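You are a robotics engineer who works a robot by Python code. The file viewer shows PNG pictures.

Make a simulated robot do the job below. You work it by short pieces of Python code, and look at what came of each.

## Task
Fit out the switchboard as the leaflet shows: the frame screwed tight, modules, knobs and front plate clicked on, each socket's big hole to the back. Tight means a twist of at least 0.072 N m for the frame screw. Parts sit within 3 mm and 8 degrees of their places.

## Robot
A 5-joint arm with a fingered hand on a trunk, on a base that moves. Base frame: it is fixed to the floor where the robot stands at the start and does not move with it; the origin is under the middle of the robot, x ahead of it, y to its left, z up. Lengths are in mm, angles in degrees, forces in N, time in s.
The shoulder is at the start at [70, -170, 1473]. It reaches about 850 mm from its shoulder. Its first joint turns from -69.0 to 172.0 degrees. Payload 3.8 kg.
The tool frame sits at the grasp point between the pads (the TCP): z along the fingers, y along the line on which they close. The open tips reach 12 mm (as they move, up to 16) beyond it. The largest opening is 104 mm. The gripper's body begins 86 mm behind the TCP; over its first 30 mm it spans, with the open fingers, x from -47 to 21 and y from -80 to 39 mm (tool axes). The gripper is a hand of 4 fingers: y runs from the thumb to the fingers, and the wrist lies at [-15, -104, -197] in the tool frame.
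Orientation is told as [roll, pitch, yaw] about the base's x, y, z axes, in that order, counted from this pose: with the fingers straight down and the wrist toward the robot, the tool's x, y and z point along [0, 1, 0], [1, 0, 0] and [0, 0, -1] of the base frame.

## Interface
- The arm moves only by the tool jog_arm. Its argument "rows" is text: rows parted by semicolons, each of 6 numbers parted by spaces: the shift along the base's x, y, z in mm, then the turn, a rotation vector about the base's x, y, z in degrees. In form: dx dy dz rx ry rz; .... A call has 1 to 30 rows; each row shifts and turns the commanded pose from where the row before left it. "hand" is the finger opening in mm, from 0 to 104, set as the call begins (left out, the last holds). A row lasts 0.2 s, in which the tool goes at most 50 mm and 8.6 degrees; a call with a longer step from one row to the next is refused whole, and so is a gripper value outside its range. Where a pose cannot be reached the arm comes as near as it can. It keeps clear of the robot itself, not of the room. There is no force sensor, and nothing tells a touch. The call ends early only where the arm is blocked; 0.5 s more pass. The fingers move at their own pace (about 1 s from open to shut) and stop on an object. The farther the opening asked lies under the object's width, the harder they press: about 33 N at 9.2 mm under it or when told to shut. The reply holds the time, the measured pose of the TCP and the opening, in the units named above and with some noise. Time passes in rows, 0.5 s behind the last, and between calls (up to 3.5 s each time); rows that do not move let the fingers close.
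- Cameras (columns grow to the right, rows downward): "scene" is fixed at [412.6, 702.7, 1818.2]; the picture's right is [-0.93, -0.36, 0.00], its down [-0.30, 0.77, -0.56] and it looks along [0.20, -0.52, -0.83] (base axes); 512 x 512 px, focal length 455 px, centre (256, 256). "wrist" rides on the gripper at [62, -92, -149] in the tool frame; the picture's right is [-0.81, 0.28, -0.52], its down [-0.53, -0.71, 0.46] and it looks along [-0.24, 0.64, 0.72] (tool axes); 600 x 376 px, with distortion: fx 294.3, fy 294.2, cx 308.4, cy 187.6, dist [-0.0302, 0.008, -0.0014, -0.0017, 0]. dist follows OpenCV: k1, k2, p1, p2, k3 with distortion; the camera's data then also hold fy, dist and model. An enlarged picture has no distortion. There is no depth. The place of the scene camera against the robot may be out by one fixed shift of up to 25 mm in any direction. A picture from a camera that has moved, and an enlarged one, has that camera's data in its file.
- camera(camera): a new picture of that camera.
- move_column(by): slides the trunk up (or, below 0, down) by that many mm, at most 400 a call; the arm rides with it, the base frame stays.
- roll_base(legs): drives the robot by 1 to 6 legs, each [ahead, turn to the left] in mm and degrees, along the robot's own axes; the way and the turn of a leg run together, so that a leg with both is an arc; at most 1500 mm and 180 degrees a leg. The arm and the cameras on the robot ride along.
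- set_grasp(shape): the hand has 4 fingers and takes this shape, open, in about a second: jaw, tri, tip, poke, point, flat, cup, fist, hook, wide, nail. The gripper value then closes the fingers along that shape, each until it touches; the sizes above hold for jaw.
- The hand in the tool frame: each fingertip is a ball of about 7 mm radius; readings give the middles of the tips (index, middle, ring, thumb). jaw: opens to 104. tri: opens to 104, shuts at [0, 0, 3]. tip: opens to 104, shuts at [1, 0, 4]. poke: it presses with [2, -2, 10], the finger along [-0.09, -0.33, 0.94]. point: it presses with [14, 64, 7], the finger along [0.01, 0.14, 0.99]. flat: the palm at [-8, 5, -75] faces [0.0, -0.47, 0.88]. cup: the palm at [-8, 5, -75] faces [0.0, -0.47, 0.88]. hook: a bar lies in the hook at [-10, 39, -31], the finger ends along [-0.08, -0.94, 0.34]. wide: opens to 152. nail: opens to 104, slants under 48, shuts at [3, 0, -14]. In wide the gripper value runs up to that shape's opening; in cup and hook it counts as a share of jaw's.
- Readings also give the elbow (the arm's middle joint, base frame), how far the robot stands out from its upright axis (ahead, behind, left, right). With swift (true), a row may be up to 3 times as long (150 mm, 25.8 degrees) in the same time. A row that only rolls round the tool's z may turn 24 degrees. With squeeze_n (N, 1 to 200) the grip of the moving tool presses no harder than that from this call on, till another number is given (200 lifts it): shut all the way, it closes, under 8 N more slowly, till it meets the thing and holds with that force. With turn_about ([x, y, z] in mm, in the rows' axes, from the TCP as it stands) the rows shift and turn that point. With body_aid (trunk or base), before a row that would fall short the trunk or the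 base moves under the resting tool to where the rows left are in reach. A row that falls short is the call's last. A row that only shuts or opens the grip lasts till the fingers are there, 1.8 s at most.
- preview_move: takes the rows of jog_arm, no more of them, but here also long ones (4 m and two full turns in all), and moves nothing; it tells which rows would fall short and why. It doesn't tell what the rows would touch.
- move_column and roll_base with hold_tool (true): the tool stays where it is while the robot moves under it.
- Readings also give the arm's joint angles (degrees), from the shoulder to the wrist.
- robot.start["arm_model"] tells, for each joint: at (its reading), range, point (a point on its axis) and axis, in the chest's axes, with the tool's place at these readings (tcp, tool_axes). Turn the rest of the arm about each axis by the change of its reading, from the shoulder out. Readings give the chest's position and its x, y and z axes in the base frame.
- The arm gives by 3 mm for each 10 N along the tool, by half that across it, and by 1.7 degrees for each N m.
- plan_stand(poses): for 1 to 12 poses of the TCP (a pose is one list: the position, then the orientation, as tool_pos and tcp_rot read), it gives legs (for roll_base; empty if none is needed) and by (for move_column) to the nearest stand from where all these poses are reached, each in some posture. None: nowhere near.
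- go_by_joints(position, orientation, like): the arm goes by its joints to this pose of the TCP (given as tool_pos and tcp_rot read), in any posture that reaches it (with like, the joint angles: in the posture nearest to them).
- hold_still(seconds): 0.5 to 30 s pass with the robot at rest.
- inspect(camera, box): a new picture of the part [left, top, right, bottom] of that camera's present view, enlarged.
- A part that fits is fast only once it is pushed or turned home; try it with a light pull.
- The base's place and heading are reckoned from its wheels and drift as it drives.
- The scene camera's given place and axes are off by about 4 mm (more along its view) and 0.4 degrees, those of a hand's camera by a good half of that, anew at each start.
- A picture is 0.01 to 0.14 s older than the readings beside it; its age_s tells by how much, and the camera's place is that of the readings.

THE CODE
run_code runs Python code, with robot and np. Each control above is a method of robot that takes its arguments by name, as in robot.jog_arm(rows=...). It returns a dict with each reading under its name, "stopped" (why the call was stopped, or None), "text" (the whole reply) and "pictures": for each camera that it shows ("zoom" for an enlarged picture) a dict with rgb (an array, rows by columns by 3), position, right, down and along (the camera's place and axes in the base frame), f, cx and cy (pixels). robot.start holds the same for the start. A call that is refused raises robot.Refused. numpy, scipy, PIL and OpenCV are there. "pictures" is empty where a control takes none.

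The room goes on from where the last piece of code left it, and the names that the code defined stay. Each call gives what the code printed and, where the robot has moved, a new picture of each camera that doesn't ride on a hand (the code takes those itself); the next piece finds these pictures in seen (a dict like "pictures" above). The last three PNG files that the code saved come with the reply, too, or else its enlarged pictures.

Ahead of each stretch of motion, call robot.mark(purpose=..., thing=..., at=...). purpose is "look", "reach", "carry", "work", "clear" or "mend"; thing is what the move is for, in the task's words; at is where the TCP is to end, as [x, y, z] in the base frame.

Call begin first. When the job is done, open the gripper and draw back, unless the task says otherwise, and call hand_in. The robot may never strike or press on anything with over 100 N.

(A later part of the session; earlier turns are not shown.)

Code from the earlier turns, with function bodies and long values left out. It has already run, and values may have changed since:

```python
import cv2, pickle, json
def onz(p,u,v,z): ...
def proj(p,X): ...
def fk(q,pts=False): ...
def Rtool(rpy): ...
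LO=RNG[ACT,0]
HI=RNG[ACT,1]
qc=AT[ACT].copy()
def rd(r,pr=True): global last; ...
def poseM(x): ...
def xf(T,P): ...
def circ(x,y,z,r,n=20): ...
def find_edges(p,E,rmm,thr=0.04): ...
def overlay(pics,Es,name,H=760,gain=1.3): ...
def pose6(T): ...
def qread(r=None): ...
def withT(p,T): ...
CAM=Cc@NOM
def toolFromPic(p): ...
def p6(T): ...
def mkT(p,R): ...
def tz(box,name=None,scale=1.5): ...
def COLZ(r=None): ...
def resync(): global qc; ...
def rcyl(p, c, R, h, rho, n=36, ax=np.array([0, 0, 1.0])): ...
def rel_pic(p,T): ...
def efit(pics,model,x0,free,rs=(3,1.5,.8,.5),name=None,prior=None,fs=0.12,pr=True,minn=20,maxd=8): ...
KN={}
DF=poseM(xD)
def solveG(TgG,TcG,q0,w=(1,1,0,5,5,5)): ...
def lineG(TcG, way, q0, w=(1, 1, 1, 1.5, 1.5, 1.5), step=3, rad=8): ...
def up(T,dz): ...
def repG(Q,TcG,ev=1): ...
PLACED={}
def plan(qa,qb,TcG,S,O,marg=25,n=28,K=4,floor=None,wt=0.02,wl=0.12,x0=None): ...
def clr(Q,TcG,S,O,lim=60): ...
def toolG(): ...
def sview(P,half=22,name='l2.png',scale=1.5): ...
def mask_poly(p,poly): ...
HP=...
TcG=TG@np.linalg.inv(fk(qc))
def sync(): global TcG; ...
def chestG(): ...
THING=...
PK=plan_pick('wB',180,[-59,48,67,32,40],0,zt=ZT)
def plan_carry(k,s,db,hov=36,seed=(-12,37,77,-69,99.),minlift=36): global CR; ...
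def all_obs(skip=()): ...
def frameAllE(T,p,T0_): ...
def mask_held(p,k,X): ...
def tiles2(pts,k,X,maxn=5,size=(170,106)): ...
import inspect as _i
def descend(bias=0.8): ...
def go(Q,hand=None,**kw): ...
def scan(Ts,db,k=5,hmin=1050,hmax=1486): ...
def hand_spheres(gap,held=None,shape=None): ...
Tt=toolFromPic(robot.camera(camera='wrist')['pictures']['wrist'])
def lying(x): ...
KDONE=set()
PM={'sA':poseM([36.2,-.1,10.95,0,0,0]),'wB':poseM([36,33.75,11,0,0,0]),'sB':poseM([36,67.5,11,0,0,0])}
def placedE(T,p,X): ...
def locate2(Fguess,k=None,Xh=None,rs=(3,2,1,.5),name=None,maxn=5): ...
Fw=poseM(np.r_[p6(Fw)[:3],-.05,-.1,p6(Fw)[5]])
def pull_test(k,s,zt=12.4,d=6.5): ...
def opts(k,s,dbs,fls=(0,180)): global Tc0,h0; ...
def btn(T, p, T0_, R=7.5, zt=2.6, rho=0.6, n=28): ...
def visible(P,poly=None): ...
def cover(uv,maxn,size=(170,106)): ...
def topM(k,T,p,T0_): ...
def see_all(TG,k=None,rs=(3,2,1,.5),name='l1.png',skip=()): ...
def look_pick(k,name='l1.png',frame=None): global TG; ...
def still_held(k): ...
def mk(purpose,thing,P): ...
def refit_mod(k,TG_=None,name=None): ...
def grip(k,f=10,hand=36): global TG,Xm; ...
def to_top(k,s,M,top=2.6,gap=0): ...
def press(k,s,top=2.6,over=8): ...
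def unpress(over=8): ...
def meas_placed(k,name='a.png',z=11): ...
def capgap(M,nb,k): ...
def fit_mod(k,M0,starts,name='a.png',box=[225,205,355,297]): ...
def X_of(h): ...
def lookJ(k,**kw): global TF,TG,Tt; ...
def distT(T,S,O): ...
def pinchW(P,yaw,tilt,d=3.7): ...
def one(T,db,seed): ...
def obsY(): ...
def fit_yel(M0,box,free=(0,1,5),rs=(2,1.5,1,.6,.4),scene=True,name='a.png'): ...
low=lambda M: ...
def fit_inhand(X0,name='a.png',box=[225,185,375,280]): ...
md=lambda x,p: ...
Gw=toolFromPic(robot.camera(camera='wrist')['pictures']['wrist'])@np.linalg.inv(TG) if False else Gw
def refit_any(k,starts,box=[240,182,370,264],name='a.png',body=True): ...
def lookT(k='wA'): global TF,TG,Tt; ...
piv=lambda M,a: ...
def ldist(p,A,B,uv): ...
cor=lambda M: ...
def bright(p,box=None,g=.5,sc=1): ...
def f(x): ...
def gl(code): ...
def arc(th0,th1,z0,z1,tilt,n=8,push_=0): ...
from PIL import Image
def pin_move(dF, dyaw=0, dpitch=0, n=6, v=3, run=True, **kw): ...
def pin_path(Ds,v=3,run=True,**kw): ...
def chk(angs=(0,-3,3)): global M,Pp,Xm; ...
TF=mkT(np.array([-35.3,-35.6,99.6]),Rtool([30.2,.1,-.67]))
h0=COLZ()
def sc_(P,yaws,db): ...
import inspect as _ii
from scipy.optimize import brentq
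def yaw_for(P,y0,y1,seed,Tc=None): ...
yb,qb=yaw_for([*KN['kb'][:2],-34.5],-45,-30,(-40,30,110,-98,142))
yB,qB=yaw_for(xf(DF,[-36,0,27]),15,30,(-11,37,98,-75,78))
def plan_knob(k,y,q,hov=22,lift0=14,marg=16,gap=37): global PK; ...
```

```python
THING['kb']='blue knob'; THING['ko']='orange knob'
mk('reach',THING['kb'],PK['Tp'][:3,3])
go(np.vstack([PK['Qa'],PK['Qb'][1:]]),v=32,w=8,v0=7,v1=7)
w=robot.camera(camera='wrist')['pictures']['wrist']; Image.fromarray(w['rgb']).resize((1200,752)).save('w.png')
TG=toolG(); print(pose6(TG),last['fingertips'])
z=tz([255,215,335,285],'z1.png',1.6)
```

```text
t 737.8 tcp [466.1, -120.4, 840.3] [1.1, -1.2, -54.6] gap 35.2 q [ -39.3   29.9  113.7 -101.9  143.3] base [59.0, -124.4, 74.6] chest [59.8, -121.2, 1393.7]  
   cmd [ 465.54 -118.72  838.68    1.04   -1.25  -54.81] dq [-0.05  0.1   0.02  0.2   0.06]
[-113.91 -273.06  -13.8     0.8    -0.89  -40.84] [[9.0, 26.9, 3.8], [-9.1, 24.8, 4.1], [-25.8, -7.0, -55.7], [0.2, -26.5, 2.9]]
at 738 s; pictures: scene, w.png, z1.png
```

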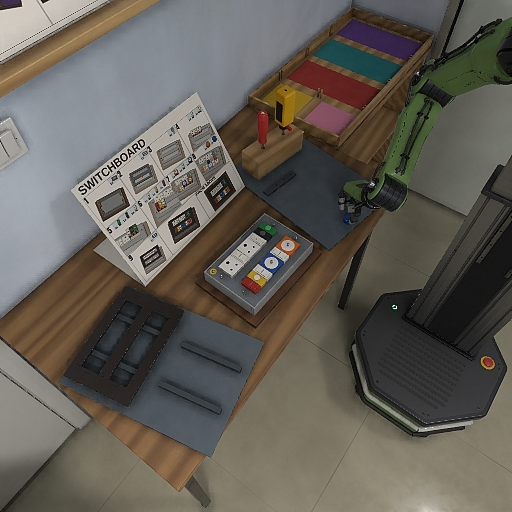

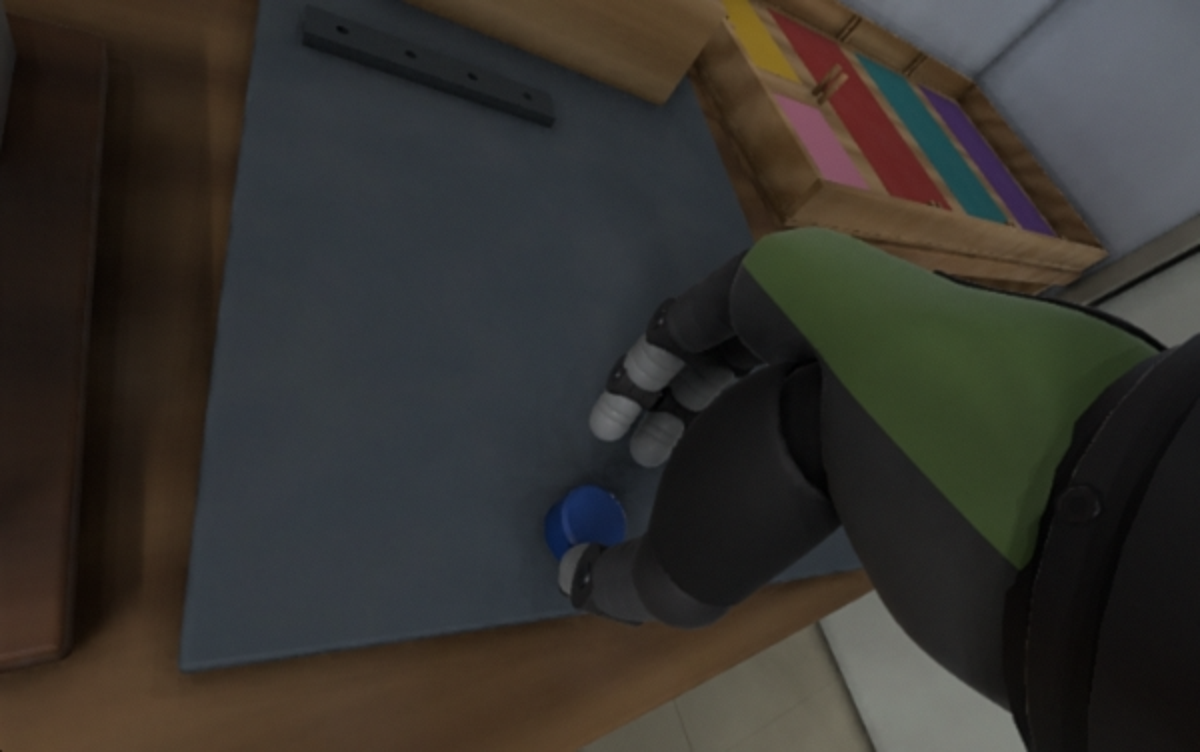

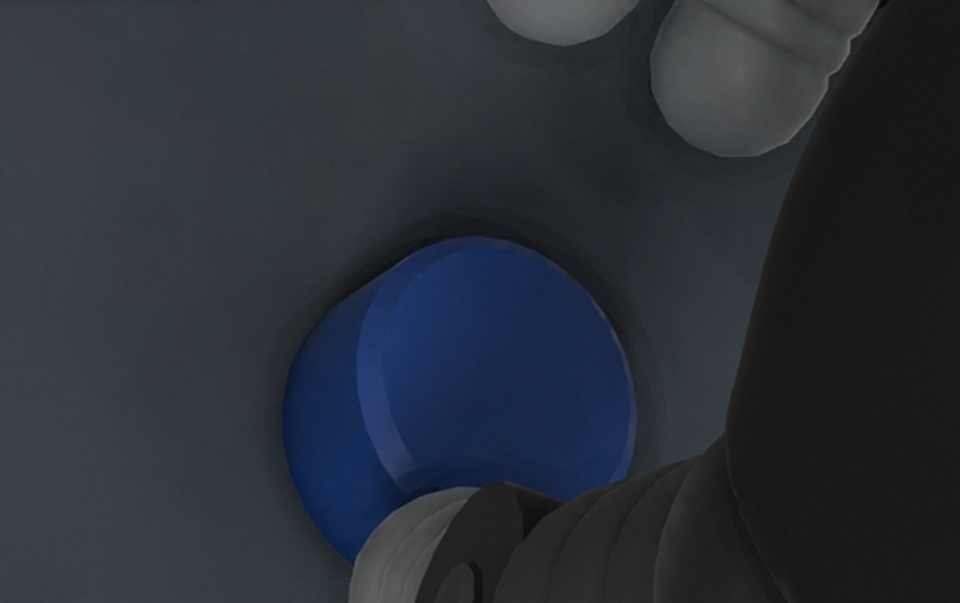

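```python
KD=[12.5,13.5,1.2]
def knobE(T,p,d=None,T0_=None,n=40):
    R,h,c=KD if d is None else d; T0_=T if T0_ is None else T0_; cam=xf(np.linalg.inv(T0_),np.array(p['position'],float)); a0=np.arctan2(cam[1],cam[0]); E=[]
    def arc_(r,z,a): return np.c_[r*np.cos(a),r*np.sin(a),z+0*a,-np.sin(a),np.cos(a),0*a]
    half=np.arccos(min(1,12.5/np.hypot(*cam[:2]))); al=a0+np.linspace(-np.pi,np.pi,n,endpoint=False)
    E=[arc_(R-c,0,a0+np.linspace(-1.3,1.3,n//2)),arc_(R,-c,al),arc_(R,-h,a0+np.linspace(-half+.1,half-.1,n//2))]
    for s in(-1,1): z=np.linspace(-h+1.5,-c-1.5,6); a=a0+s*half; E.append(np.c_[R*np.cos(a)+0*z,R*np.sin(a)+0*z,z,0*z,0*z,1+0*z])
    E=np.vstack(E); return np.c_[xf(T,E[:,:3]),E[:,3:]@T[:3,:3].T]
HPK=[(294,208),(296,190),(315,165),(365,122),(600,112),(600,376),(279,376),(279,285),(284,272),(296,269),(303,272),(319,267),(323,250),(328,237),(314,230),(312,222),(298,222)]
zk=withT(mask_poly(tz([260,228,330,292],None,1.6),HPK),TG@CAM)
pk=sview([*KN['kb'][:2],-39],half=7,name=None,scale=1.4); po=sview([*KN['ko'][:2],-39],half=7,name=None,scale=1.4)
overlay([zk,pk,po],[knobE(mkT(np.r_[KN[k][:2],-32.3],np.eye(3)),p) for k,p in(('kb',zk),('kb',pk),('ko',po))],'a.png',H=500,gain=2)
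```

```text
at 738 s; pictures: a.png
```

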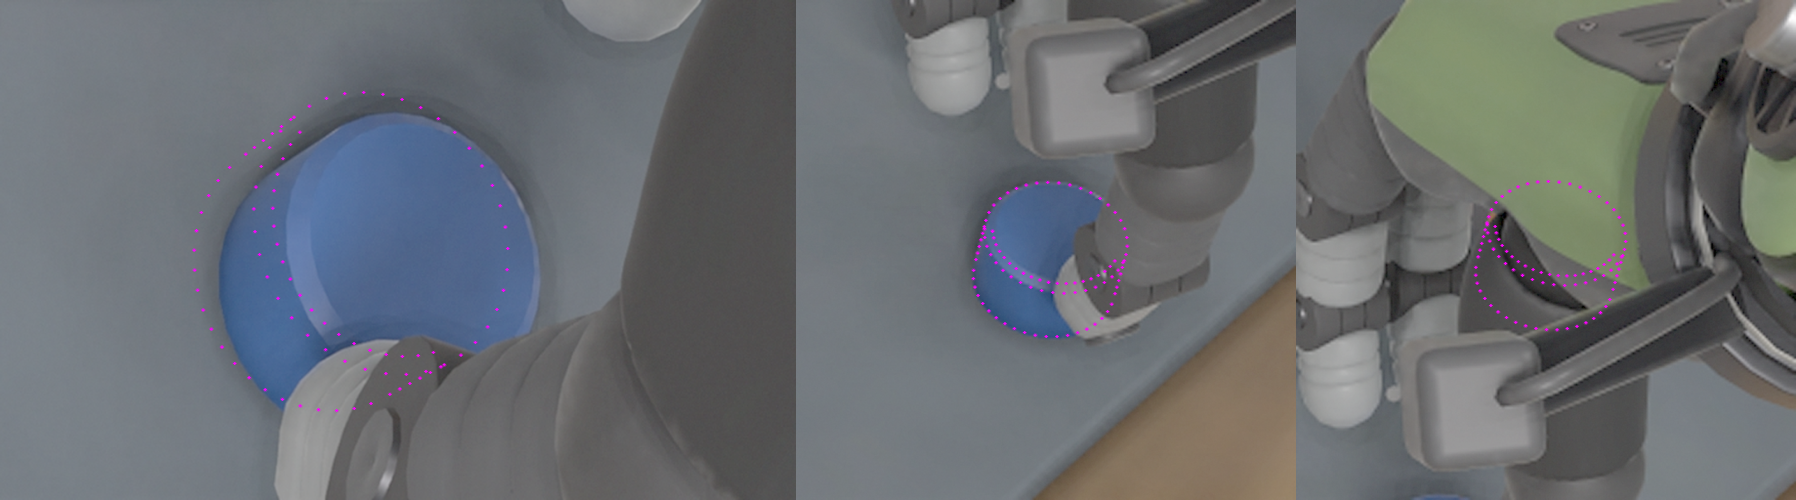

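```python
ck=np.array(pk['rgb']).shape[0]
pk=sview([*KN['kb'][:2],-39],half=7,name=None,scale=1.4); s_=pk['rgb'].shape[0]/500
m=np.ones(pk['rgb'].shape[:2],np.uint8); cv2.fillPoly(m,[(np.array([(300,195),(275,225),(272,255),(252,270),(255,300),(280,345),(500,345),(500,100),(300,100)])*s_).astype(np.int32)],0); pk['mask']=m>0
zk=mask_poly(tz([260,228,330,292],None,1.6),HPK); TGi=np.linalg.inv(TG)
def md(x,p):
    K=mkT(np.r_[KN['kb'][:2]+x[:2],-45.8+13.5+x[3]],np.eye(3)); d=[12.5+x[2],13.5+x[3],1.3+x[4]]
    return knobE(K,p,d,K0) if p is pk else knobE(TGi@mkT(-x[5:8],np.eye(3))@K,p,d,TGi@K0)
K0=mkT(np.r_[KN['kb'][:2],-32.3],np.eye(3))
u=onz(withT(zk,TG@CAM),np.array([[412*zk['rgb'].shape[0]/500,237*zk['rgb'].shape[0]/500]]),-33.5) if False else None
best=None
for st in ([0,3,0],[2,3,0],[-2,3,0],[1,1,3],[3,3,0],[1.5,3.5,0]):
    try: x=efit([zk,pk],md,np.r_[0,0,0,0,0,st],(0,1,5,6),rs=(2,1.2,.8),pr=False); x=efit([zk,pk],md,x,range(8),rs=(.6,.4,.3),pr=False)
    except RuntimeError as e: continue
    print(efit.n,x.round(2))
    if best is None or efit.n>best[0]: best=(efit.n,x,efit.sd)
x=best[1]; print(best[2]); overlay([zk,pk],[md(x,p) for p in(zk,pk)],'a.png',H=600,gain=2)
```

```text
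70 [ 0.17 -0.94 -0.   -0.52  0.24  2.92  0.51 -2.33]
64 [ 0.06 -0.82  0.03 -0.35  0.23  2.7   1.08 -1.5 ]
52 [-0.17 -0.03 -0.01  0.44  0.04  0.32  2.75 -0.68]
49 [-0.05 -0.34 -0.01 -0.14 -0.15  2.09  1.85  2.89]
74 [ 0.13 -0.91 -0.   -0.48  0.23  2.89  0.54 -2.28]
72 [ 0.14 -0.91 -0.   -0.48  0.24  2.91  0.53 -2.3 ]
[0.1  0.13 0.06 0.16 0.03 0.24 0.6  0.93]
at 738 s; pictures: a.png
```

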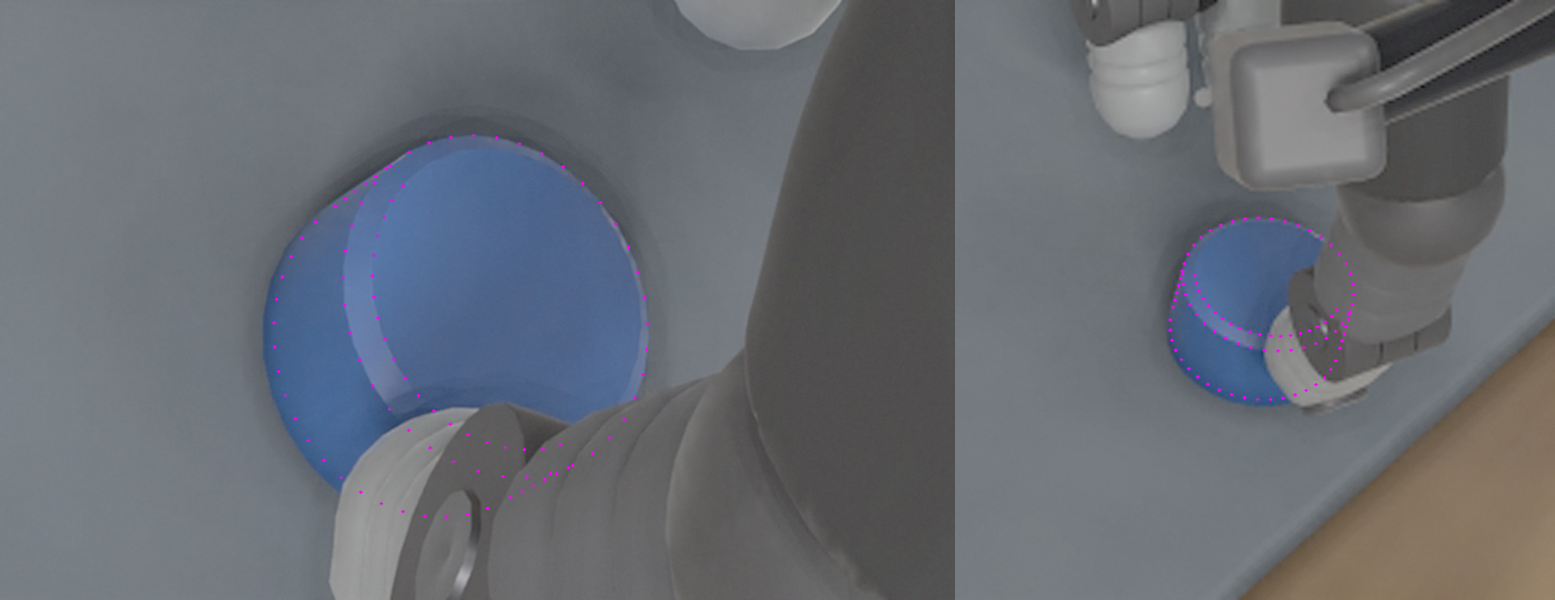

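```python
best=None
for h_ in (1,1.5,2):
    x0=np.array([.13,-.91+h_*.6*0,0,h_,.24,2.9,.5,-2.3+h_+.5])
    for dy in (0,.7,1.4):
        x0[1]=-.91+dy; x0[6]=.5+dy
        try: x=efit([zk,pk],md,x0,(0,1,5,6),rs=(1,.8),pr=False); x=efit([zk,pk],md,x,range(8),rs=(.6,.4,.3),pr=False)
        except RuntimeError as e: continue
        print(efit.n,x.round(2))
        if best is None or efit.n>best[0]: best=(efit.n,x,efit.sd)
x=best[1]; print(best[2]); overlay([zk,pk],[md(x,p) for p in(zk,pk)],'a.png',H=600,gain=2)
```

```text
78 [-0.19  0.46 -0.09  1.19  0.24  2.82  0.92 -2.12]
81 [-0.2   0.46 -0.08  1.2   0.24  2.8   0.97 -2.02]
81 [-0.22  0.47 -0.08  1.21  0.24  2.77  1.02 -1.95]
83 [-0.22  0.51 -0.09  1.25  0.23  2.75  1.05 -1.92]
80 [-0.23  0.5  -0.09  1.24  0.23  2.75  1.07 -1.88]
82 [-0.22  0.52 -0.1   1.25  0.23  2.79  0.94 -2.12]
60 [ 0.29 -1.13  0.22  1.68  0.26  2.6   2.16  2.67]
66 [-0.14  0.13  0.19  1.62  0.25  2.22  3.2   2.28]
79 [-0.24  0.45 -0.06  1.21  0.24  2.72  1.12 -1.78]
[0.07 0.08 0.06 0.09 0.03 0.18 0.44 0.73]
at 738 s; pictures: a.png
```

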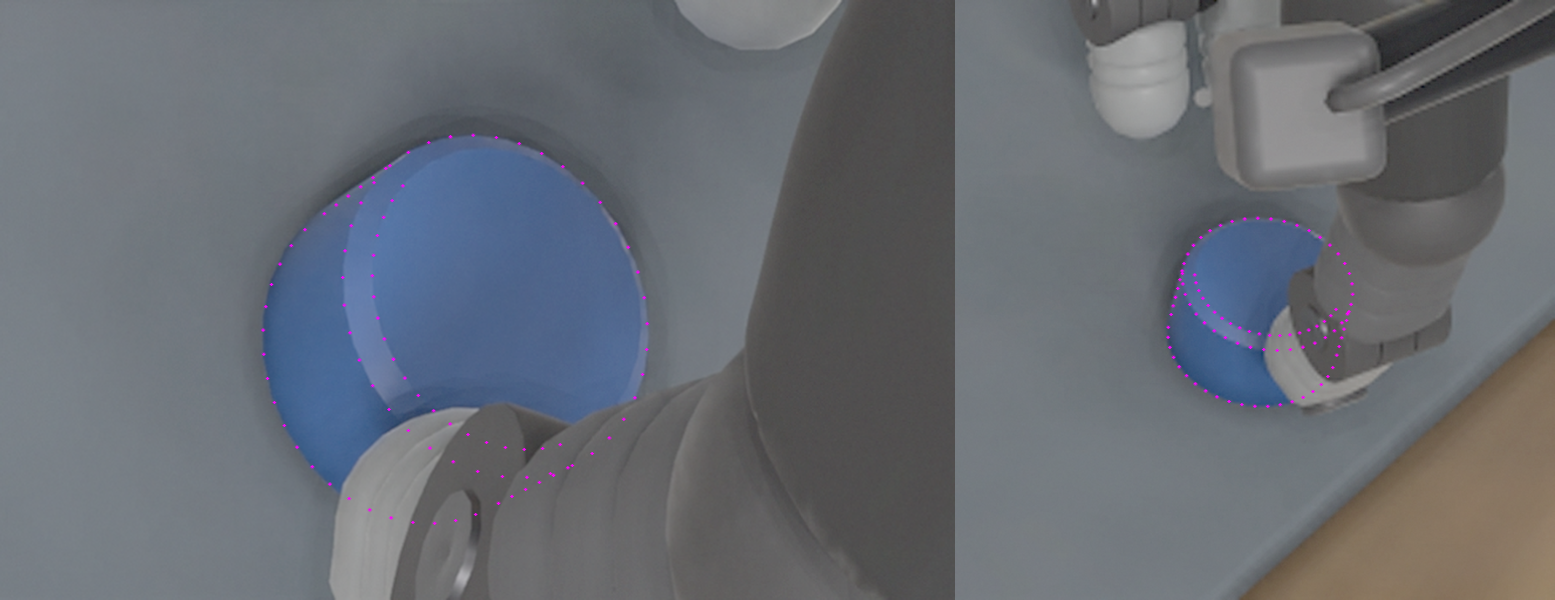

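```python
KD=[12.48,14.9,1.5]
def knob_in_tool(X0,box=(260,222,335,292),poly=None,name='a.png',free=(0,1,2),sts=((0,0,0),(1.5,0,0),(-1.5,0,0),(0,1.5,0),(0,-1.5,0),(0,0,1.5),(0,0,-1.5)),pr=.05):
    z=mask_poly(tz(list(box),None,1.6),HPK if poly is None else poly); best=None
    for d in sts:
        X=X0@poseM(np.r_[d,0,0,0.]); m_=lambda x,p:knobE(X@poseM(x),p,None,X,n=60)
        try: x=efit([z],m_,np.zeros(6),(0,1),rs=(2,1.2,.8),pr=False); x=efit([z],m_,x,free,rs=(.6,.4,.3),prior=lambda y:y*pr,pr=False)
        except RuntimeError: continue
        if best is None or efit.n>best[0]: best=(efit.n,X@poseM(x),m_(x,z),efit.sd)
    if name: overlay([z],[best[2]],name,H=600,gain=2)
    print('knob',best[0],'in tool',best[1][:3,3].round(2),'axis',best[1][:3,2].round(3),'sd',best[3]); return best[1]
KG={'kb':mkT(np.r_[KN['kb'][:2]+x[:2],-30.9],np.eye(3))}
X=knob_in_tool(TGi@mkT(-np.array([2.6,1.4,-1.2]),np.eye(3))@KG['kb'])
off=KG['kb'][:3,3]-xf(TG,X[:3,3]); print('tool offset',off)
TGv=mkT(off,np.eye(3))@TG
pt=sview(xf(TGv,[9,26,3.8]),half=5,name=None,scale=1.4)
def ballE(c,r,p,n=24):
    d=c-p['position']; d/=np.linalg.norm(d); a=np.cross(d,[0,0,1.]); a/=np.linalg.norm(a); b=np.cross(d,a); t=np.linspace(0,2*np.pi,n,endpoint=False)[:,None]; return np.c_[c+r*(np.cos(t)*a+np.sin(t)*b),-np.sin(t)*a+np.cos(t)*b]
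tp=np.array(last['fingertips'][0]); zt_=withT(tz([285,190,335,235],None,1.6),TGv@CAM)
overlay([pt,zt_],[ballE(xf(TGv,tp),7,p) for p in(pt,zt_)],'b.png',H=500,gain=1.3)
```

```text
knob 66 in tool [-4.27 -2.58 16.4 ] axis [ 0.01  0.01 -1.  ] sd [0.06 0.17 0.27]
tool offset [ 2.58  1.81 -0.6 ]
at 738 s; pictures: a.png, b.png
```

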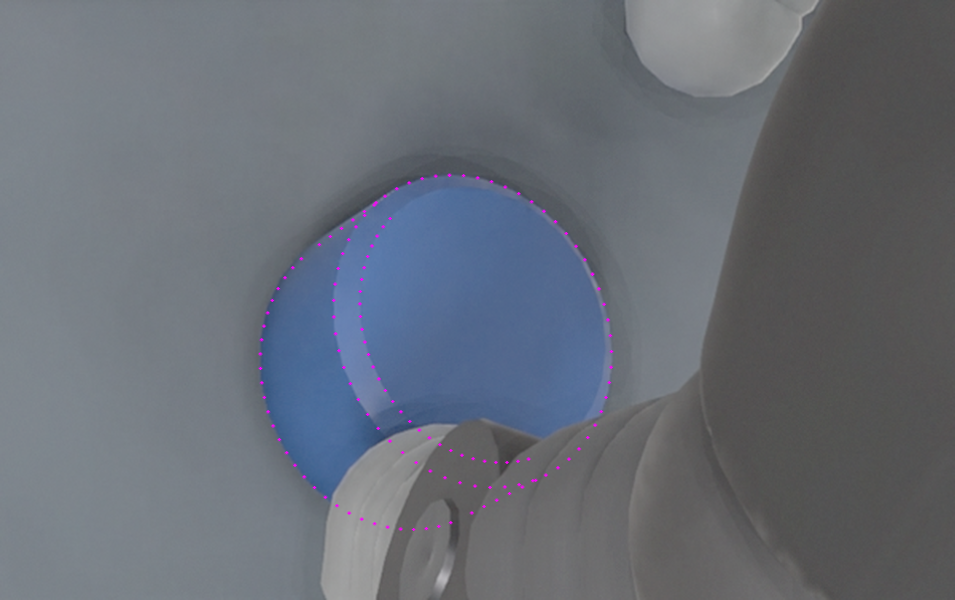

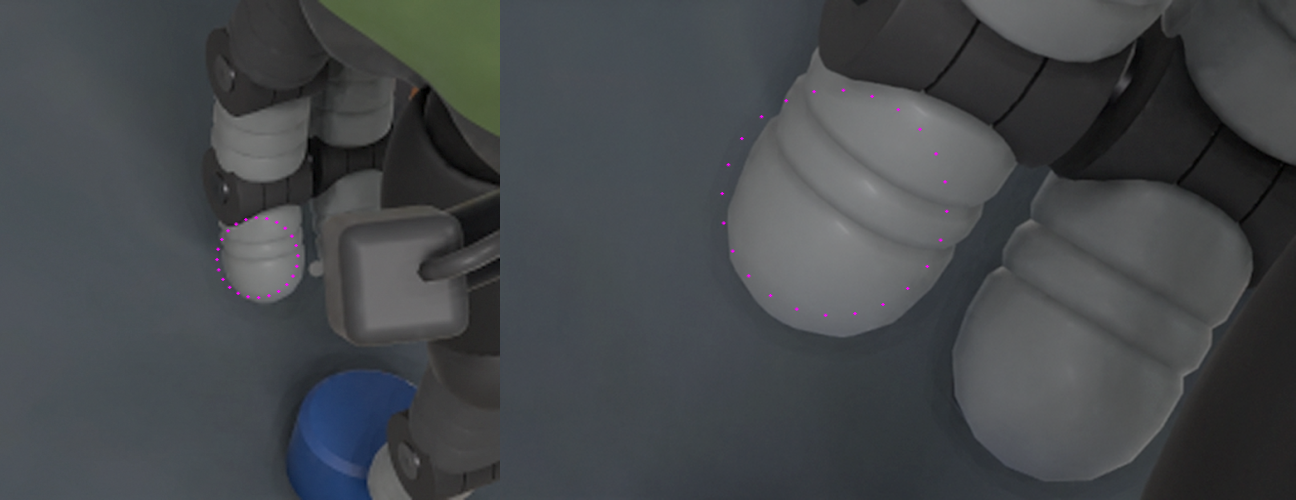

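```python
TG=TGv; 
def knob_descend(k,y,zin=3.0):
    PK['Tp']=mkT(KG[k][:3,3]+[0,0,-zin],Rtool([0,0,y]))@mkT(np.array([0,-.8,0]),np.eye(3)); descend(0)
def knob_look(k,X0=None,**kw):
    global TG,Xk
    Tg=TcG@fk(qc); X=knob_in_tool(np.linalg.inv(Tg)@KG[k] if X0 is None else X0,**kw); TG=mkT(KG[k][:3,3]-xf(Tg,X[:3,3]),np.eye(3))@Tg; Xk=X; print(pose6(TG),last['fingertips'])
knob_descend('kb',yb); knob_look('kb')
```

```text
end [-116.23 -272.26  -33.84   -0.24    0.31  -41.55]
t 738.9 tcp [462.3, -118.9, 819.3] [0.0, -0.1, -55.5] gap 35.7 q [-37.8  27.9 109.7 -99.3 142.1] base [59.0, -124.4, 74.6] chest [59.5, -121.2, 1393.8]  
   cmd [ 461.18 -118.09  819.45    0.17    0.03  -55.41] dq [ 0.13 -0.11 -0.13 -0.26 -0.13]
knob 92 in tool [-0.17  1.03 -2.64] axis [-0.   -0.01 -1.  ] sd [0.05 0.17 0.27]
[-116.41 -271.97  -33.53   -0.24    0.31  -41.55] [[9.0, 26.9, 3.8], [-8.6, 25.8, 4.0], [-25.8, -7.0, -55.7], [0.2, -26.5, 2.9]]
at 739 s; pictures: scene, a.png
```

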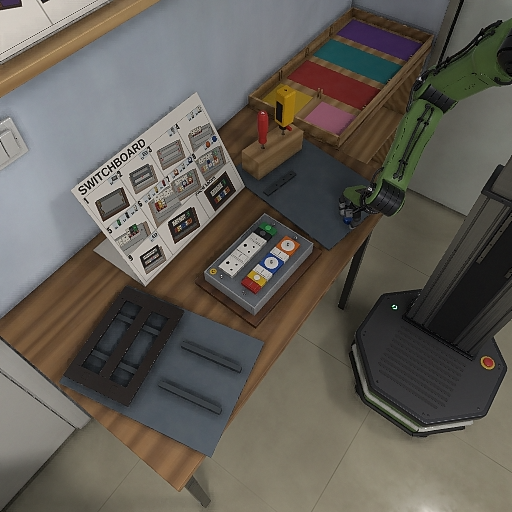

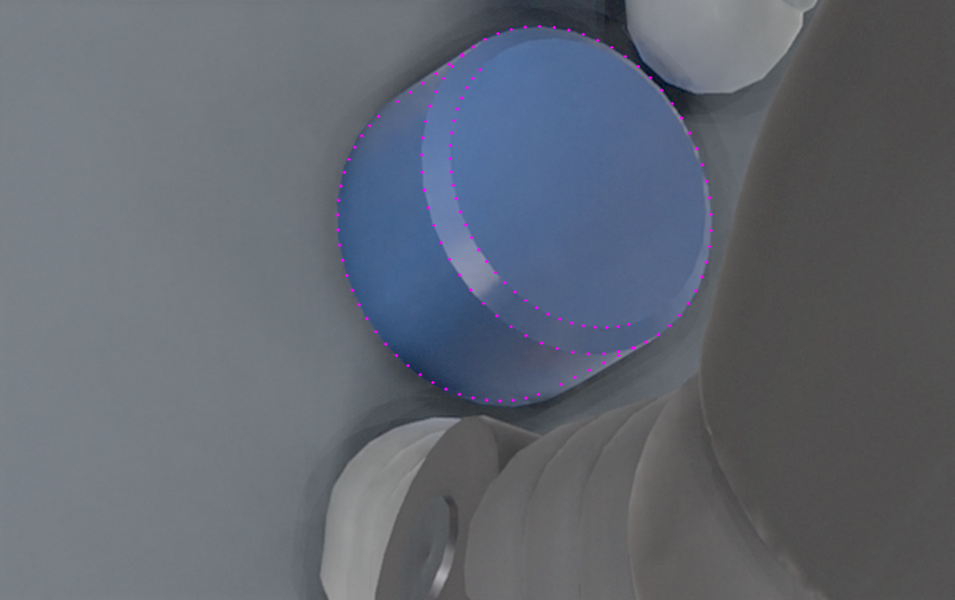

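```python
def knobE(T,p,d=None,T0_=None,n=40):
    R,h,c,Rb=KD if d is None else d; T0_=T if T0_ is None else T0_; cam=xf(np.linalg.inv(T0_),np.array(p['position'],float)); a0=np.arctan2(cam[1],cam[0]); E=[]
    def arc_(r,z,a): return np.c_[r*np.cos(a),r*np.sin(a),z+0*a,-np.sin(a),np.cos(a),0*a]
    sl=(KD[3]-KD[0])/(KD[1]-KD[2]); half=np.arccos(np.clip((12.5-sl*cam[2])/np.hypot(*cam[:2]),-1,1)); al=a0+np.linspace(-np.pi,np.pi,n,endpoint=False)
    E=[arc_(R-c,0,a0+np.linspace(-1.3,1.3,n//2)),arc_(R,-c,al),arc_(Rb,-h,a0+np.linspace(-half+.1,half-.1,n//2))]
    for s in(-1,1): t=np.linspace(.15,.85,8); r=R+(Rb-R)*t; a=a0+s*half; E.append(np.c_[r*np.cos(a),r*np.sin(a),-c-(h-c)*t,0*t,0*t,1+0*t])
    E=np.vstack(E); return np.c_[xf(T,E[:,:3]),E[:,3:]@T[:3,:3].T]
KD=[12.48,14.2,1.5,13.0]
zk=mask_poly(tz([260,222,335,292],None,1.6),HPK)
m_=lambda x,p:knobE(Xk@poseM(np.r_[x[:3],0,0,0]),p,np.array(KD)+[0,x[3],x[4],x[5]],Xk,n=80)
x=efit([zk],m_,np.zeros(6),range(6),rs=(.8,.5,.3,.25)); overlay([zk],[m_(x,zk)],'a.png',H=700,gain=2)
```

```text
fit [-0.07  0.06  0.13 -0.26  0.03  0.03] n 122 inl 122 rms 0.042 sd [0.06 0.2  0.29 0.12 0.02 0.06]
at 739 s; pictures: a.png
```

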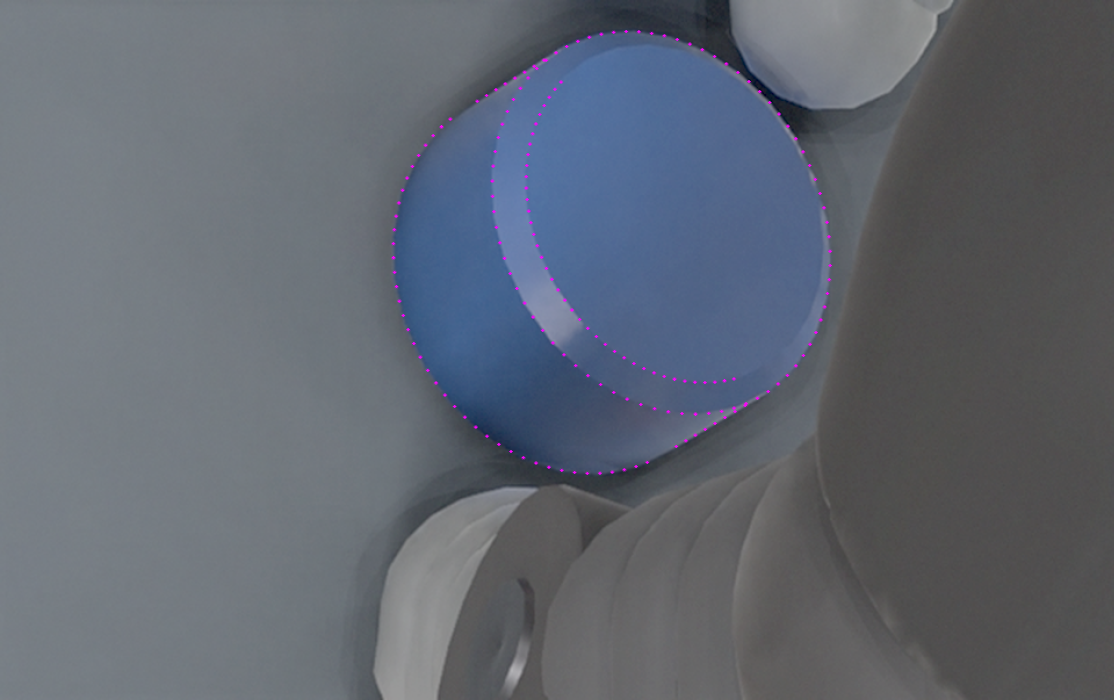

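```python
KD=[12.48,14.0,1.5,13.0]; KG['kb'][2,3]=-31.8; Xk=Xk@poseM(np.r_[x[:3],0,0,0])
r=rd(robot.jog_arm(rows='0 0 0 0 0 0',hand=6,squeeze_n=8)); print(last['fingertips'])
z=tz([260,210,335,280],'z1.png',1.6)
```

```text
t 739.6 tcp [459.6, -116.6, 820.7] [0.2, 0.3, -55.4] gap 19.6 q [-37.9  27.8 110.1 -99.1 142.2] base [59.0, -124.3, 74.6] chest [59.1, -120.8, 1393.7]  
[[8.7, 14.9, 4.3], [-8.8, 16.4, 4.1], [-25.8, -7.0, -55.7], [-0.1, -20.7, 3.8]]
at 740 s; pictures: scene, z1.png
```

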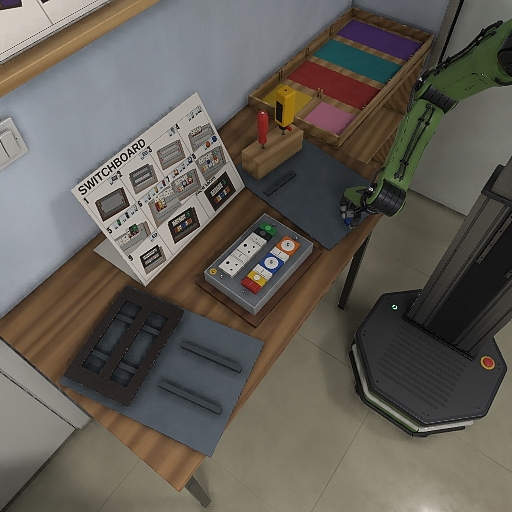

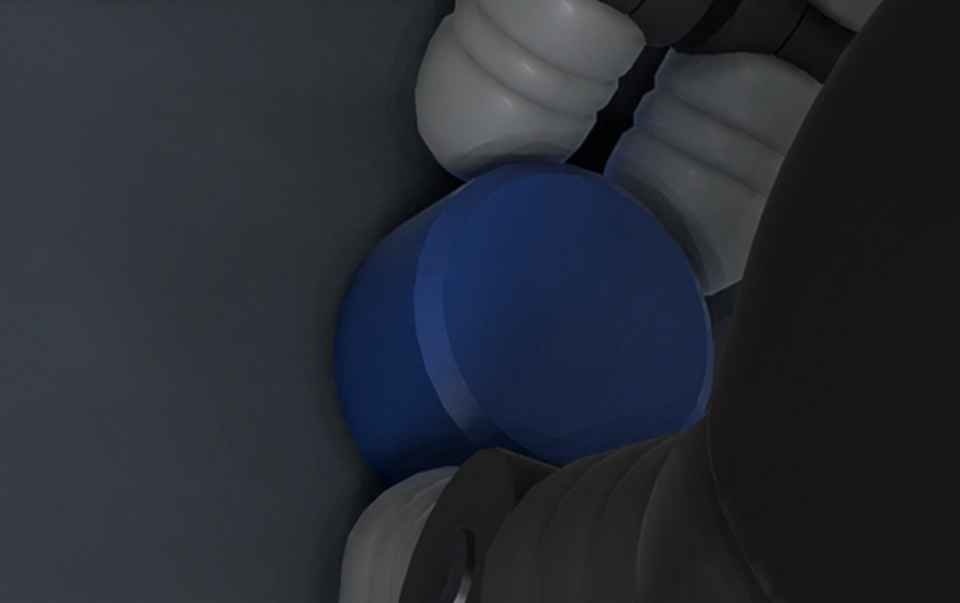

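```python
HPK2=[(365,122),(600,112),(600,376),(279,376),(279,270),(287,264),(298,260),(306,262),(322,257),(325,244),(335,215)]
def knob_held(name='a.png',free=(0,1,2,3,4),X0=None):
    global Xk
    Xn=knob_in_tool(Xk if X0 is None else X0,box=(262,218,335,275),poly=HPK2,free=free,name=name,pr=np.array([.05,.05,.05,.05,.05,.05])); Xk=Xn
    print('  foot in tool',xf(Xk,[0,0,-14]).round(2)); return Xk
knob_held()
SH={'kb':'blu','ko':'ora'}
print(p6(PM['blu']),p6(PM['ora']))
def knob_goal(k,y,zf):  # tool pose that puts the knob's foot centre over the shaft at frame height zf
    P=xf(DF,np.r_[SHP[SH[k]],zf]); R=Rtool([0,0,y]); return mkT(P-R@xf(Xk,[0,0,-14]),R)
# shafts, from the scene camera
SHP={}
for j in('blu','ora'):
    meas_placed(j,name=None); print(j,p6(PM[j]))
meas_placed('wA',name=None); print(p6(PM['wA']))
ps=[rel_pic(sview(xf(DF@PM[j],[0,0,4]),half=7,name=None,scale=1.4),DF) for j in('blu','ora')]
overlay(ps,[np.vstack([rcyl(p,xf(PM[j],[0,0,4.5]),3,9,.8),circ(*PM[j][:2,3],11.3,17,40)]) for j,p in zip(('blu','ora'),ps)],'b.png',H=700)
```

```text
knob 74 in tool [-0.67 -1.57 -2.33] axis [ 0.02 -0.03 -1.  ] sd [0.09 0.25 0.37 0.19 0.31]
  foot in tool [-0.93 -1.1  11.66]
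[-36.42  -0.14  11.     0.     0.     0.09] [-36.35 -67.98  10.22   0.11  -0.61   0.2 ]
fit [-36.57   0.03  11.     0.     0.    -0.03] n 114 inl 112 rms 0.062 sd [0.02 0.03 0.12]
blu [-36.57   0.03  11.     0.     0.    -0.03]
fit [-36.04 -67.55  11.     0.     0.     0.06] n 56 inl 55 rms 0.095 sd [0.03 0.03 0.15]
ora [-36.04 -67.55  11.     0.     0.     0.06]
fit [-36.19 -33.77  11.     0.     0.     0.2 ] n 112 inl 112 rms 0.066 sd [0.02 0.03 0.14]
[-36.19 -33.77  11.     0.     0.     0.2 ]
at 740 s; pictures: a.png, b.png
```

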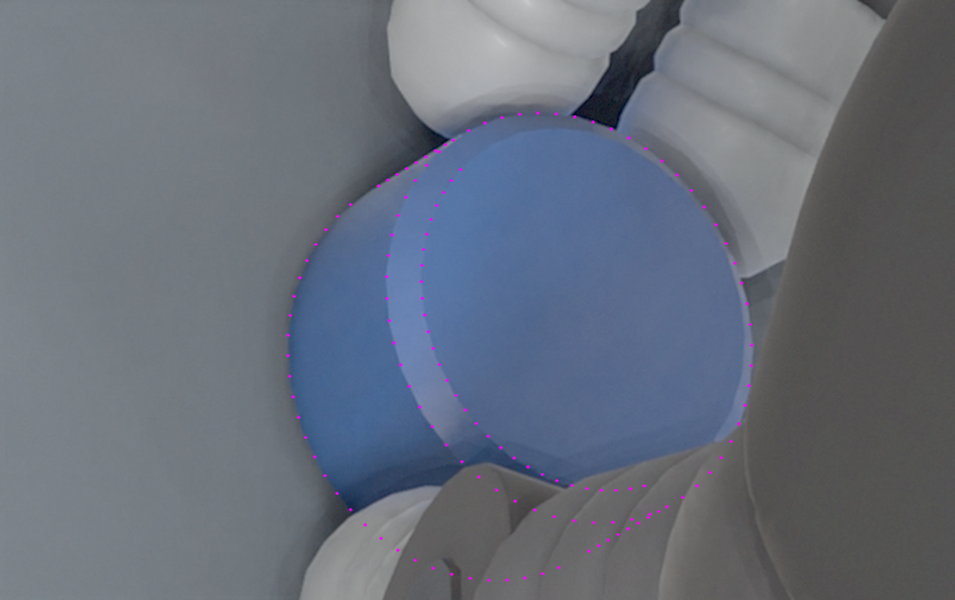

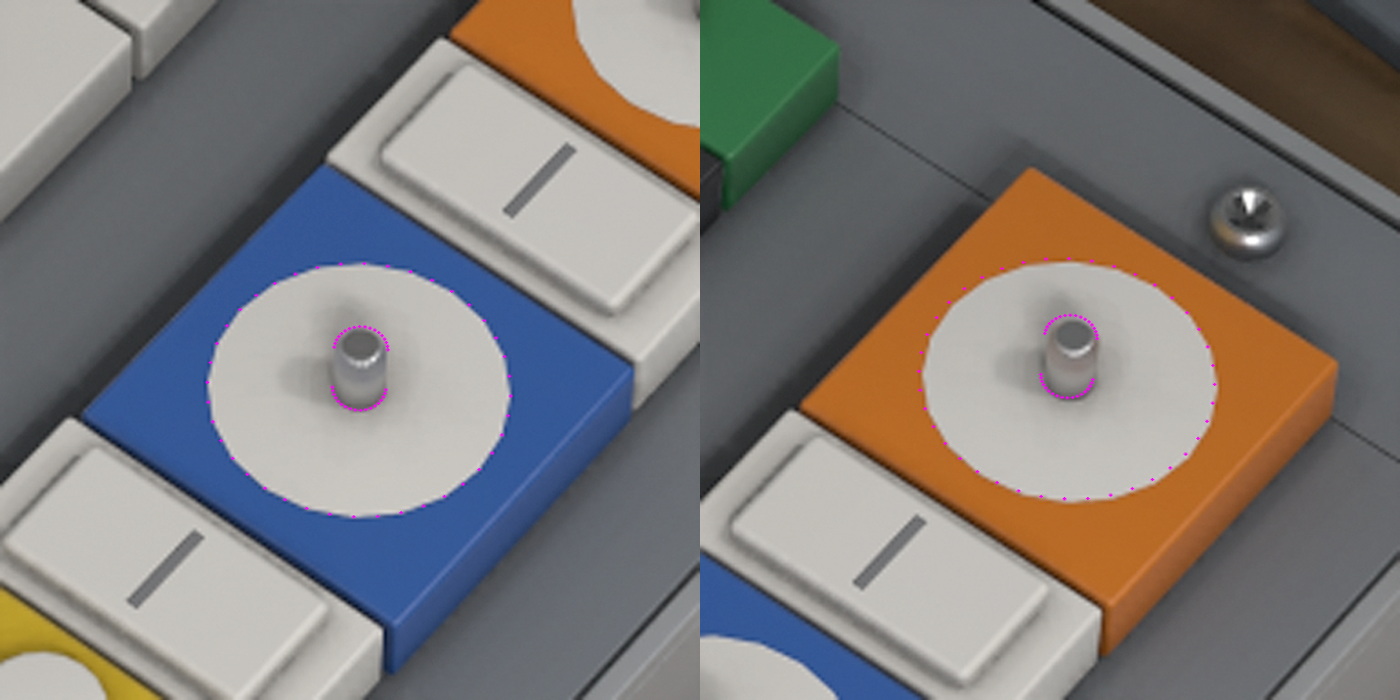

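```python
PL0=PLACED['ora'].copy(); PLACED['ora']=mkT(np.array([-.45,-.1,0]),np.eye(3))@PL0; meas_placed('ora',name=None); PLACED['ora']=PL0; frameAllE.c.clear()
SHP={j:PM[j][:2,3].copy() for j in('blu','ora')}; print(SHP)
def plan_kcarry(k,y,q,zf=28,lift0=16,marg=14):
    global CR
    sync(); KDONE.append(k) if isinstance(KDONE,list) and k not in KDONE else (KDONE.add(k) if not isinstance(KDONE,list) else None)
    Tg=knob_goal(k,y,zf); qh=lineG(TcG,[Tg],q)[-1]; S=hand_spheres(22,[np.r_[xf(Xk,[x,y_,-7]),8] for x,y_ in((5,5),(5,-5),(-5,5),(-5,-5))]); O=all_obs()
    Qa=lineG(TcG,[up(TcG@fk(qc),lift0)],qc,step=2); Qb=plan(Qa[-1],qh,TcG,S,O,marg=marg); repG(Qb,TcG,10); clr(Qb,TcG,S,O,30); CR=dict(k=k,Qa=Qa,Q=Qb,Tg=Tg,fl=0)
plan_kcarry('kb',yB,qB)
```

```text
fit [-36.59 -67.55  11.     0.     0.    -0.02] n 121 inl 121 rms 0.065 sd [0.02 0.03 0.1 ]
{'blu': array([-36.57,   0.03]), 'ora': array([-36.59, -67.55])}
[ -39.   29.  114. -102.  143.] [-117. -272.  -18.] [  0.3  -0.4 -41.2]
[ -37.   31.  114. -101.  137.] [-109. -247.  -10.] [ -0.4   0.5 -34.7]
[-35.  32. 114. -99. 131.] [-102. -219.   -8.] [ -0.8   1.8 -28.3]
[-33.  33. 113. -98. 124.] [ -95. -194.   -4.] [ -1.1   2.6 -21.6]
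[-31.  36. 114. -97. 117.] [ -87. -170.   11.] [ -1.7   2.3 -13.7]
[-28.  38. 116. -96. 109.] [ -76. -134.   33.] [-1.5  1.4 -4.2]
[-23.  40. 115. -92.  99.] [-64. -85.  50.] [-0.3  0.2  5.8]
[-18.  40. 110. -85.  89.] [-52. -37.  53.] [ 0.4 -0.6 14.9]
[-12.  38. 102. -78.  78.] [-43.  -2.  40.] [-0.2 -0.6 22.9]
[-12.  38. 102. -78.  78.] [-43.  -2.  40.] [-0.2 -0.6 22.9]
{'box': 15, 'table': 15, 'pyel': 27, 'pwD': 14, 'pblu': 6, 'pwA': 18, 'pora': 12}
at 740 s; pictures: 4017_zoom.png
```

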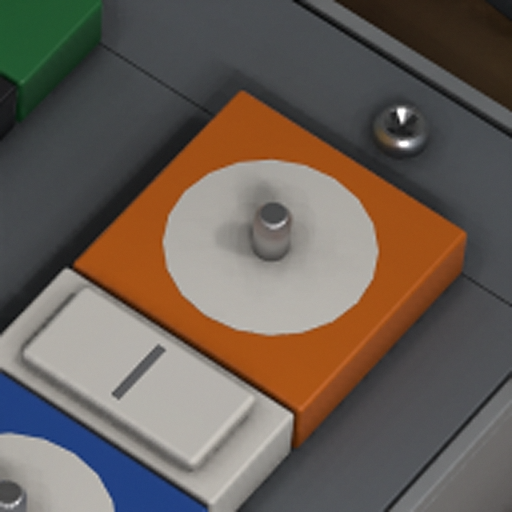

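```python
plan_kcarry('kb',yB,qB,marg=22,lift0=20)
mk('carry','blue knob to the blue dimmer',knob_goal('kb',yB,12)[:3,3])
go(np.vstack([CR['Qa'],CR['Q'][1:]]),v=24,w=6,v0=7,v1=6)
knob_held(); print(last['fingertips'])
```

```text
[ -39.   29.  114. -102.  143.] [-117. -272.  -14.] [  0.4  -0.6 -41.1]
[ -36.   31.  115. -102.  136.] [-105. -235.   -3.] [ -0.    0.3 -33.6]
[ -32.   33.  113. -100.  128.] [ -96. -195.   -1.] [  0.3   1.9 -26.7]
[-29.  34. 112. -98. 122.] [ -89. -167.    3.] [  0.2   2.6 -20.3]
[-29.  36. 115. -99. 116.] [ -83. -156.   21.] [ -1.4   1.5 -13.1]
[-27.  39. 117. -99. 108.] [ -74. -130.   44.] [-1.9  0.3 -4.5]
[-22.  40. 115. -94.  99.] [-62. -76.  58.] [ 0.  -0.3  4.9]
[-16.  40. 109. -86.  89.] [-50. -26.  57.] [ 1.4 -0.8 14.2]
[-12.  38. 102. -78.  78.] [-43.  -2.  40.] [-0.2 -0.6 22.9]
[-12.  38. 102. -78.  78.] [-43.  -2.  40.] [-0.2 -0.6 22.9]
{'box': 22, 'table': 19, 'pyel': 27, 'pwD': 14, 'pblu': 6, 'pwA': 18, 'pora': 20}
t 743.5 tcp [598.0, 126.3, 895.1] [0.0, -1.2, 9.0] gap 18.7 q [-12.7  38.4 102.6 -77.7  78.6] base [59.0, -124.4, 74.6] chest [60.0, -121.1, 1393.7]  
   cmd [595.44 128.   894.35   0.04  -0.92   8.96] dq [-0.32  0.37  0.21  0.07  0.32]
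knob 68 in tool [-1.25 -0.6  -3.18] axis [ 0.05 -0.02 -1.  ] sd [0.11 0.3  0.49 0.2  0.3 ]
  foot in tool [-1.98 -0.32 10.8 ]
[[9.8, 14.1, 3.2], [-8.7, 14.9, 2.8], [-25.6, -4.2, -66.1], [0.3, -19.2, 2.9]]
at 744 s; pictures: scene, a.png
```

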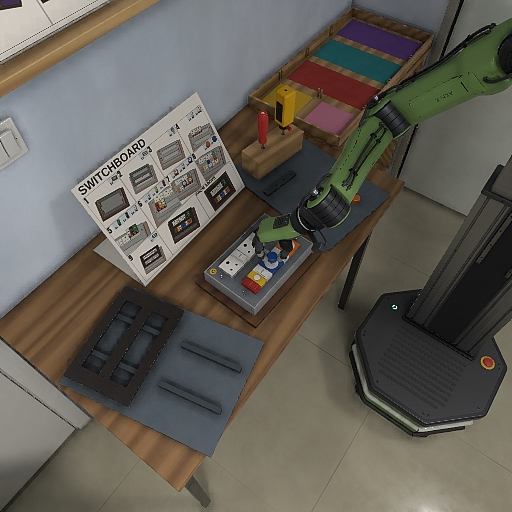

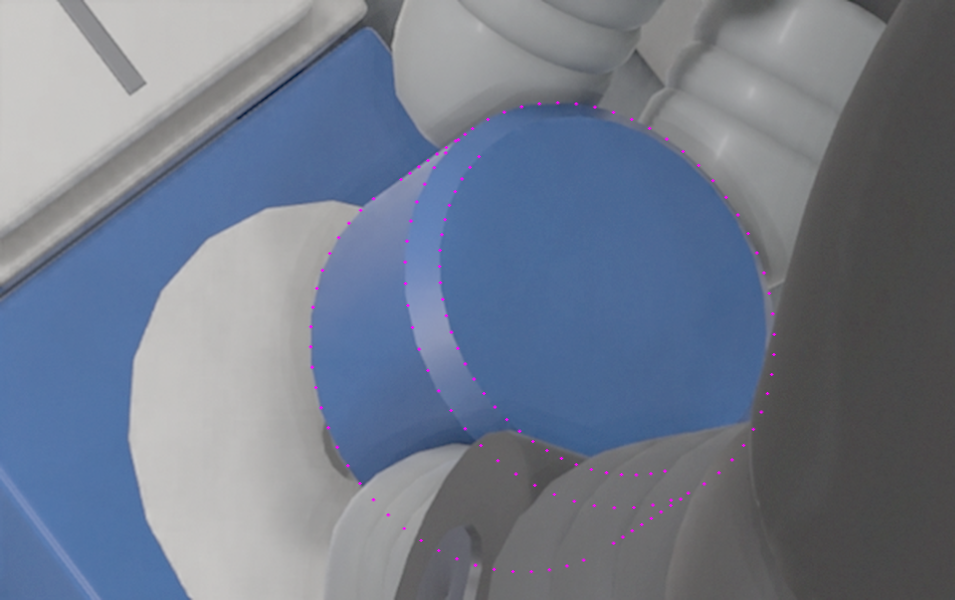

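```python
def knob_place(k,guess=None,name='a.png',spoly=None,rs=(1.2,.8,.5,.35),pX=(.1,.1,.1,.1,.1)):
    global Tt,TF,TG,Xk,Fw,Gw
    TFp=np.linalg.inv(DF)@TcG@fk(qread()) if guess is None else guess; Tt=toolFromPic(robot.camera(camera='wrist')['pictures']['wrist']); Xh=Xk@poseM(np.r_[0,0,0,0,0,0.])
    Tt,F=locate2(Tt@np.linalg.inv(TFp),'wC',Xh,rs=(4,3,2,1,.5)); TF0=np.linalg.inv(F)@Tt; X=np.linalg.inv(TF0); c={'position':CAM[:3,3],'along':CAM[:3,2]}
    pf=tiles2(frameAllE(X,c,X)[:,:3],'wC',Xh,5)+tiles2(placedE(X,c,X)[:-1,:3],'wC',Xh,2); z=mask_poly(tz([262,218,335,275],None,1.6),HPK2); X0=Xk.copy(); M0=TF0@X0
    pS=rel_pic(sview(xf(DF@M0,[0,0,-9]),half=8,name=None,scale=1.4),DF); m=np.ones(pS['rgb'].shape[:2],np.uint8)
    for a,b in(([0,-20,3],[0,-30,-45]),):   # the thumb hides a part
        for t in np.linspace(0,1,8): P=xf(TF0,np.array(a)*(1-t)+np.array(b)*t); u=proj(pS,np.array([P,P+8.5*np.array(pS['right'])])); cv2.circle(m,tuple(u[0].round().astype(int).tolist()),int(np.linalg.norm(u[1]-u[0])),0,-1)
    pS['mask']=m>0
    TFx=lambda x:mkT(TF0[:3,3]+x[:3],poseM(np.r_[0,0,0,x[3:6]])[:3,:3]@TF0[:3,:3]); Xx=lambda x:X0@poseM(np.r_[x[6:11],0])
    def md(x,p):
        if p is pS: return knobE(TFx(x)@Xx(x),p,None,M0,n=60)
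        if p is z: return knobE(Xx(x),p,None,X0,n=60)
        Y=np.linalg.inv(TFx(x)); return np.vstack([frameAllE(Y,p,X),placedE(Y,p,X)])
    x=efit([z,pS]+pf,md,np.zeros(11),range(11),rs=rs,prior=lambda y:np.r_[y[6:]*np.array(pX),y[3:5]*.2],pr=False); print('joint',x.round(2),'n',efit.n,'sd',efit.sd)
    TF=TFx(x); Xk=Xx(x); TG=DF@TF; Fw=Tt@np.linalg.inv(TF); Gw=Fw@np.linalg.inv(DF); M=TF@Xk
    if name: overlay([z,pS],[md(x,p) for p in(z,pS)],name,H=600,gain=1.5)
    print('TF',pose6(TF),'in tool',Xk[:3,3].round(2),'\nknob top',M[:3,3].round(2),'axis',M[:3,2].round(3),'foot',xf(M,[0,0,-14]).round(2),'shaft',SHP[SH[k]]); return M
M=knob_place('kb')
```

```text
frame fit [ 3.59 -1.24 -0.51 -0.15  0.24  0.13] inl [254, 248, 243]
joint [ 0.08 -0.19 -0.18  0.13 -0.    0.08 -0.09  0.25  0.37  0.02  0.05] n 399 sd [0.03 0.04 0.04 0.03 0.03 0.02 0.03 0.06 0.1  0.15 0.22]
TF [-38.01   1.3   40.98  -0.06  -1.18  25.89] in tool [-1.11 -0.84 -3.54] 
knob top [-38.35  -0.1   44.5 ] axis [-0.06  0.03  1.  ] foot [-37.52  -0.52  30.53] shaft [-36.57   0.03]
at 744 s; pictures: a.png
```

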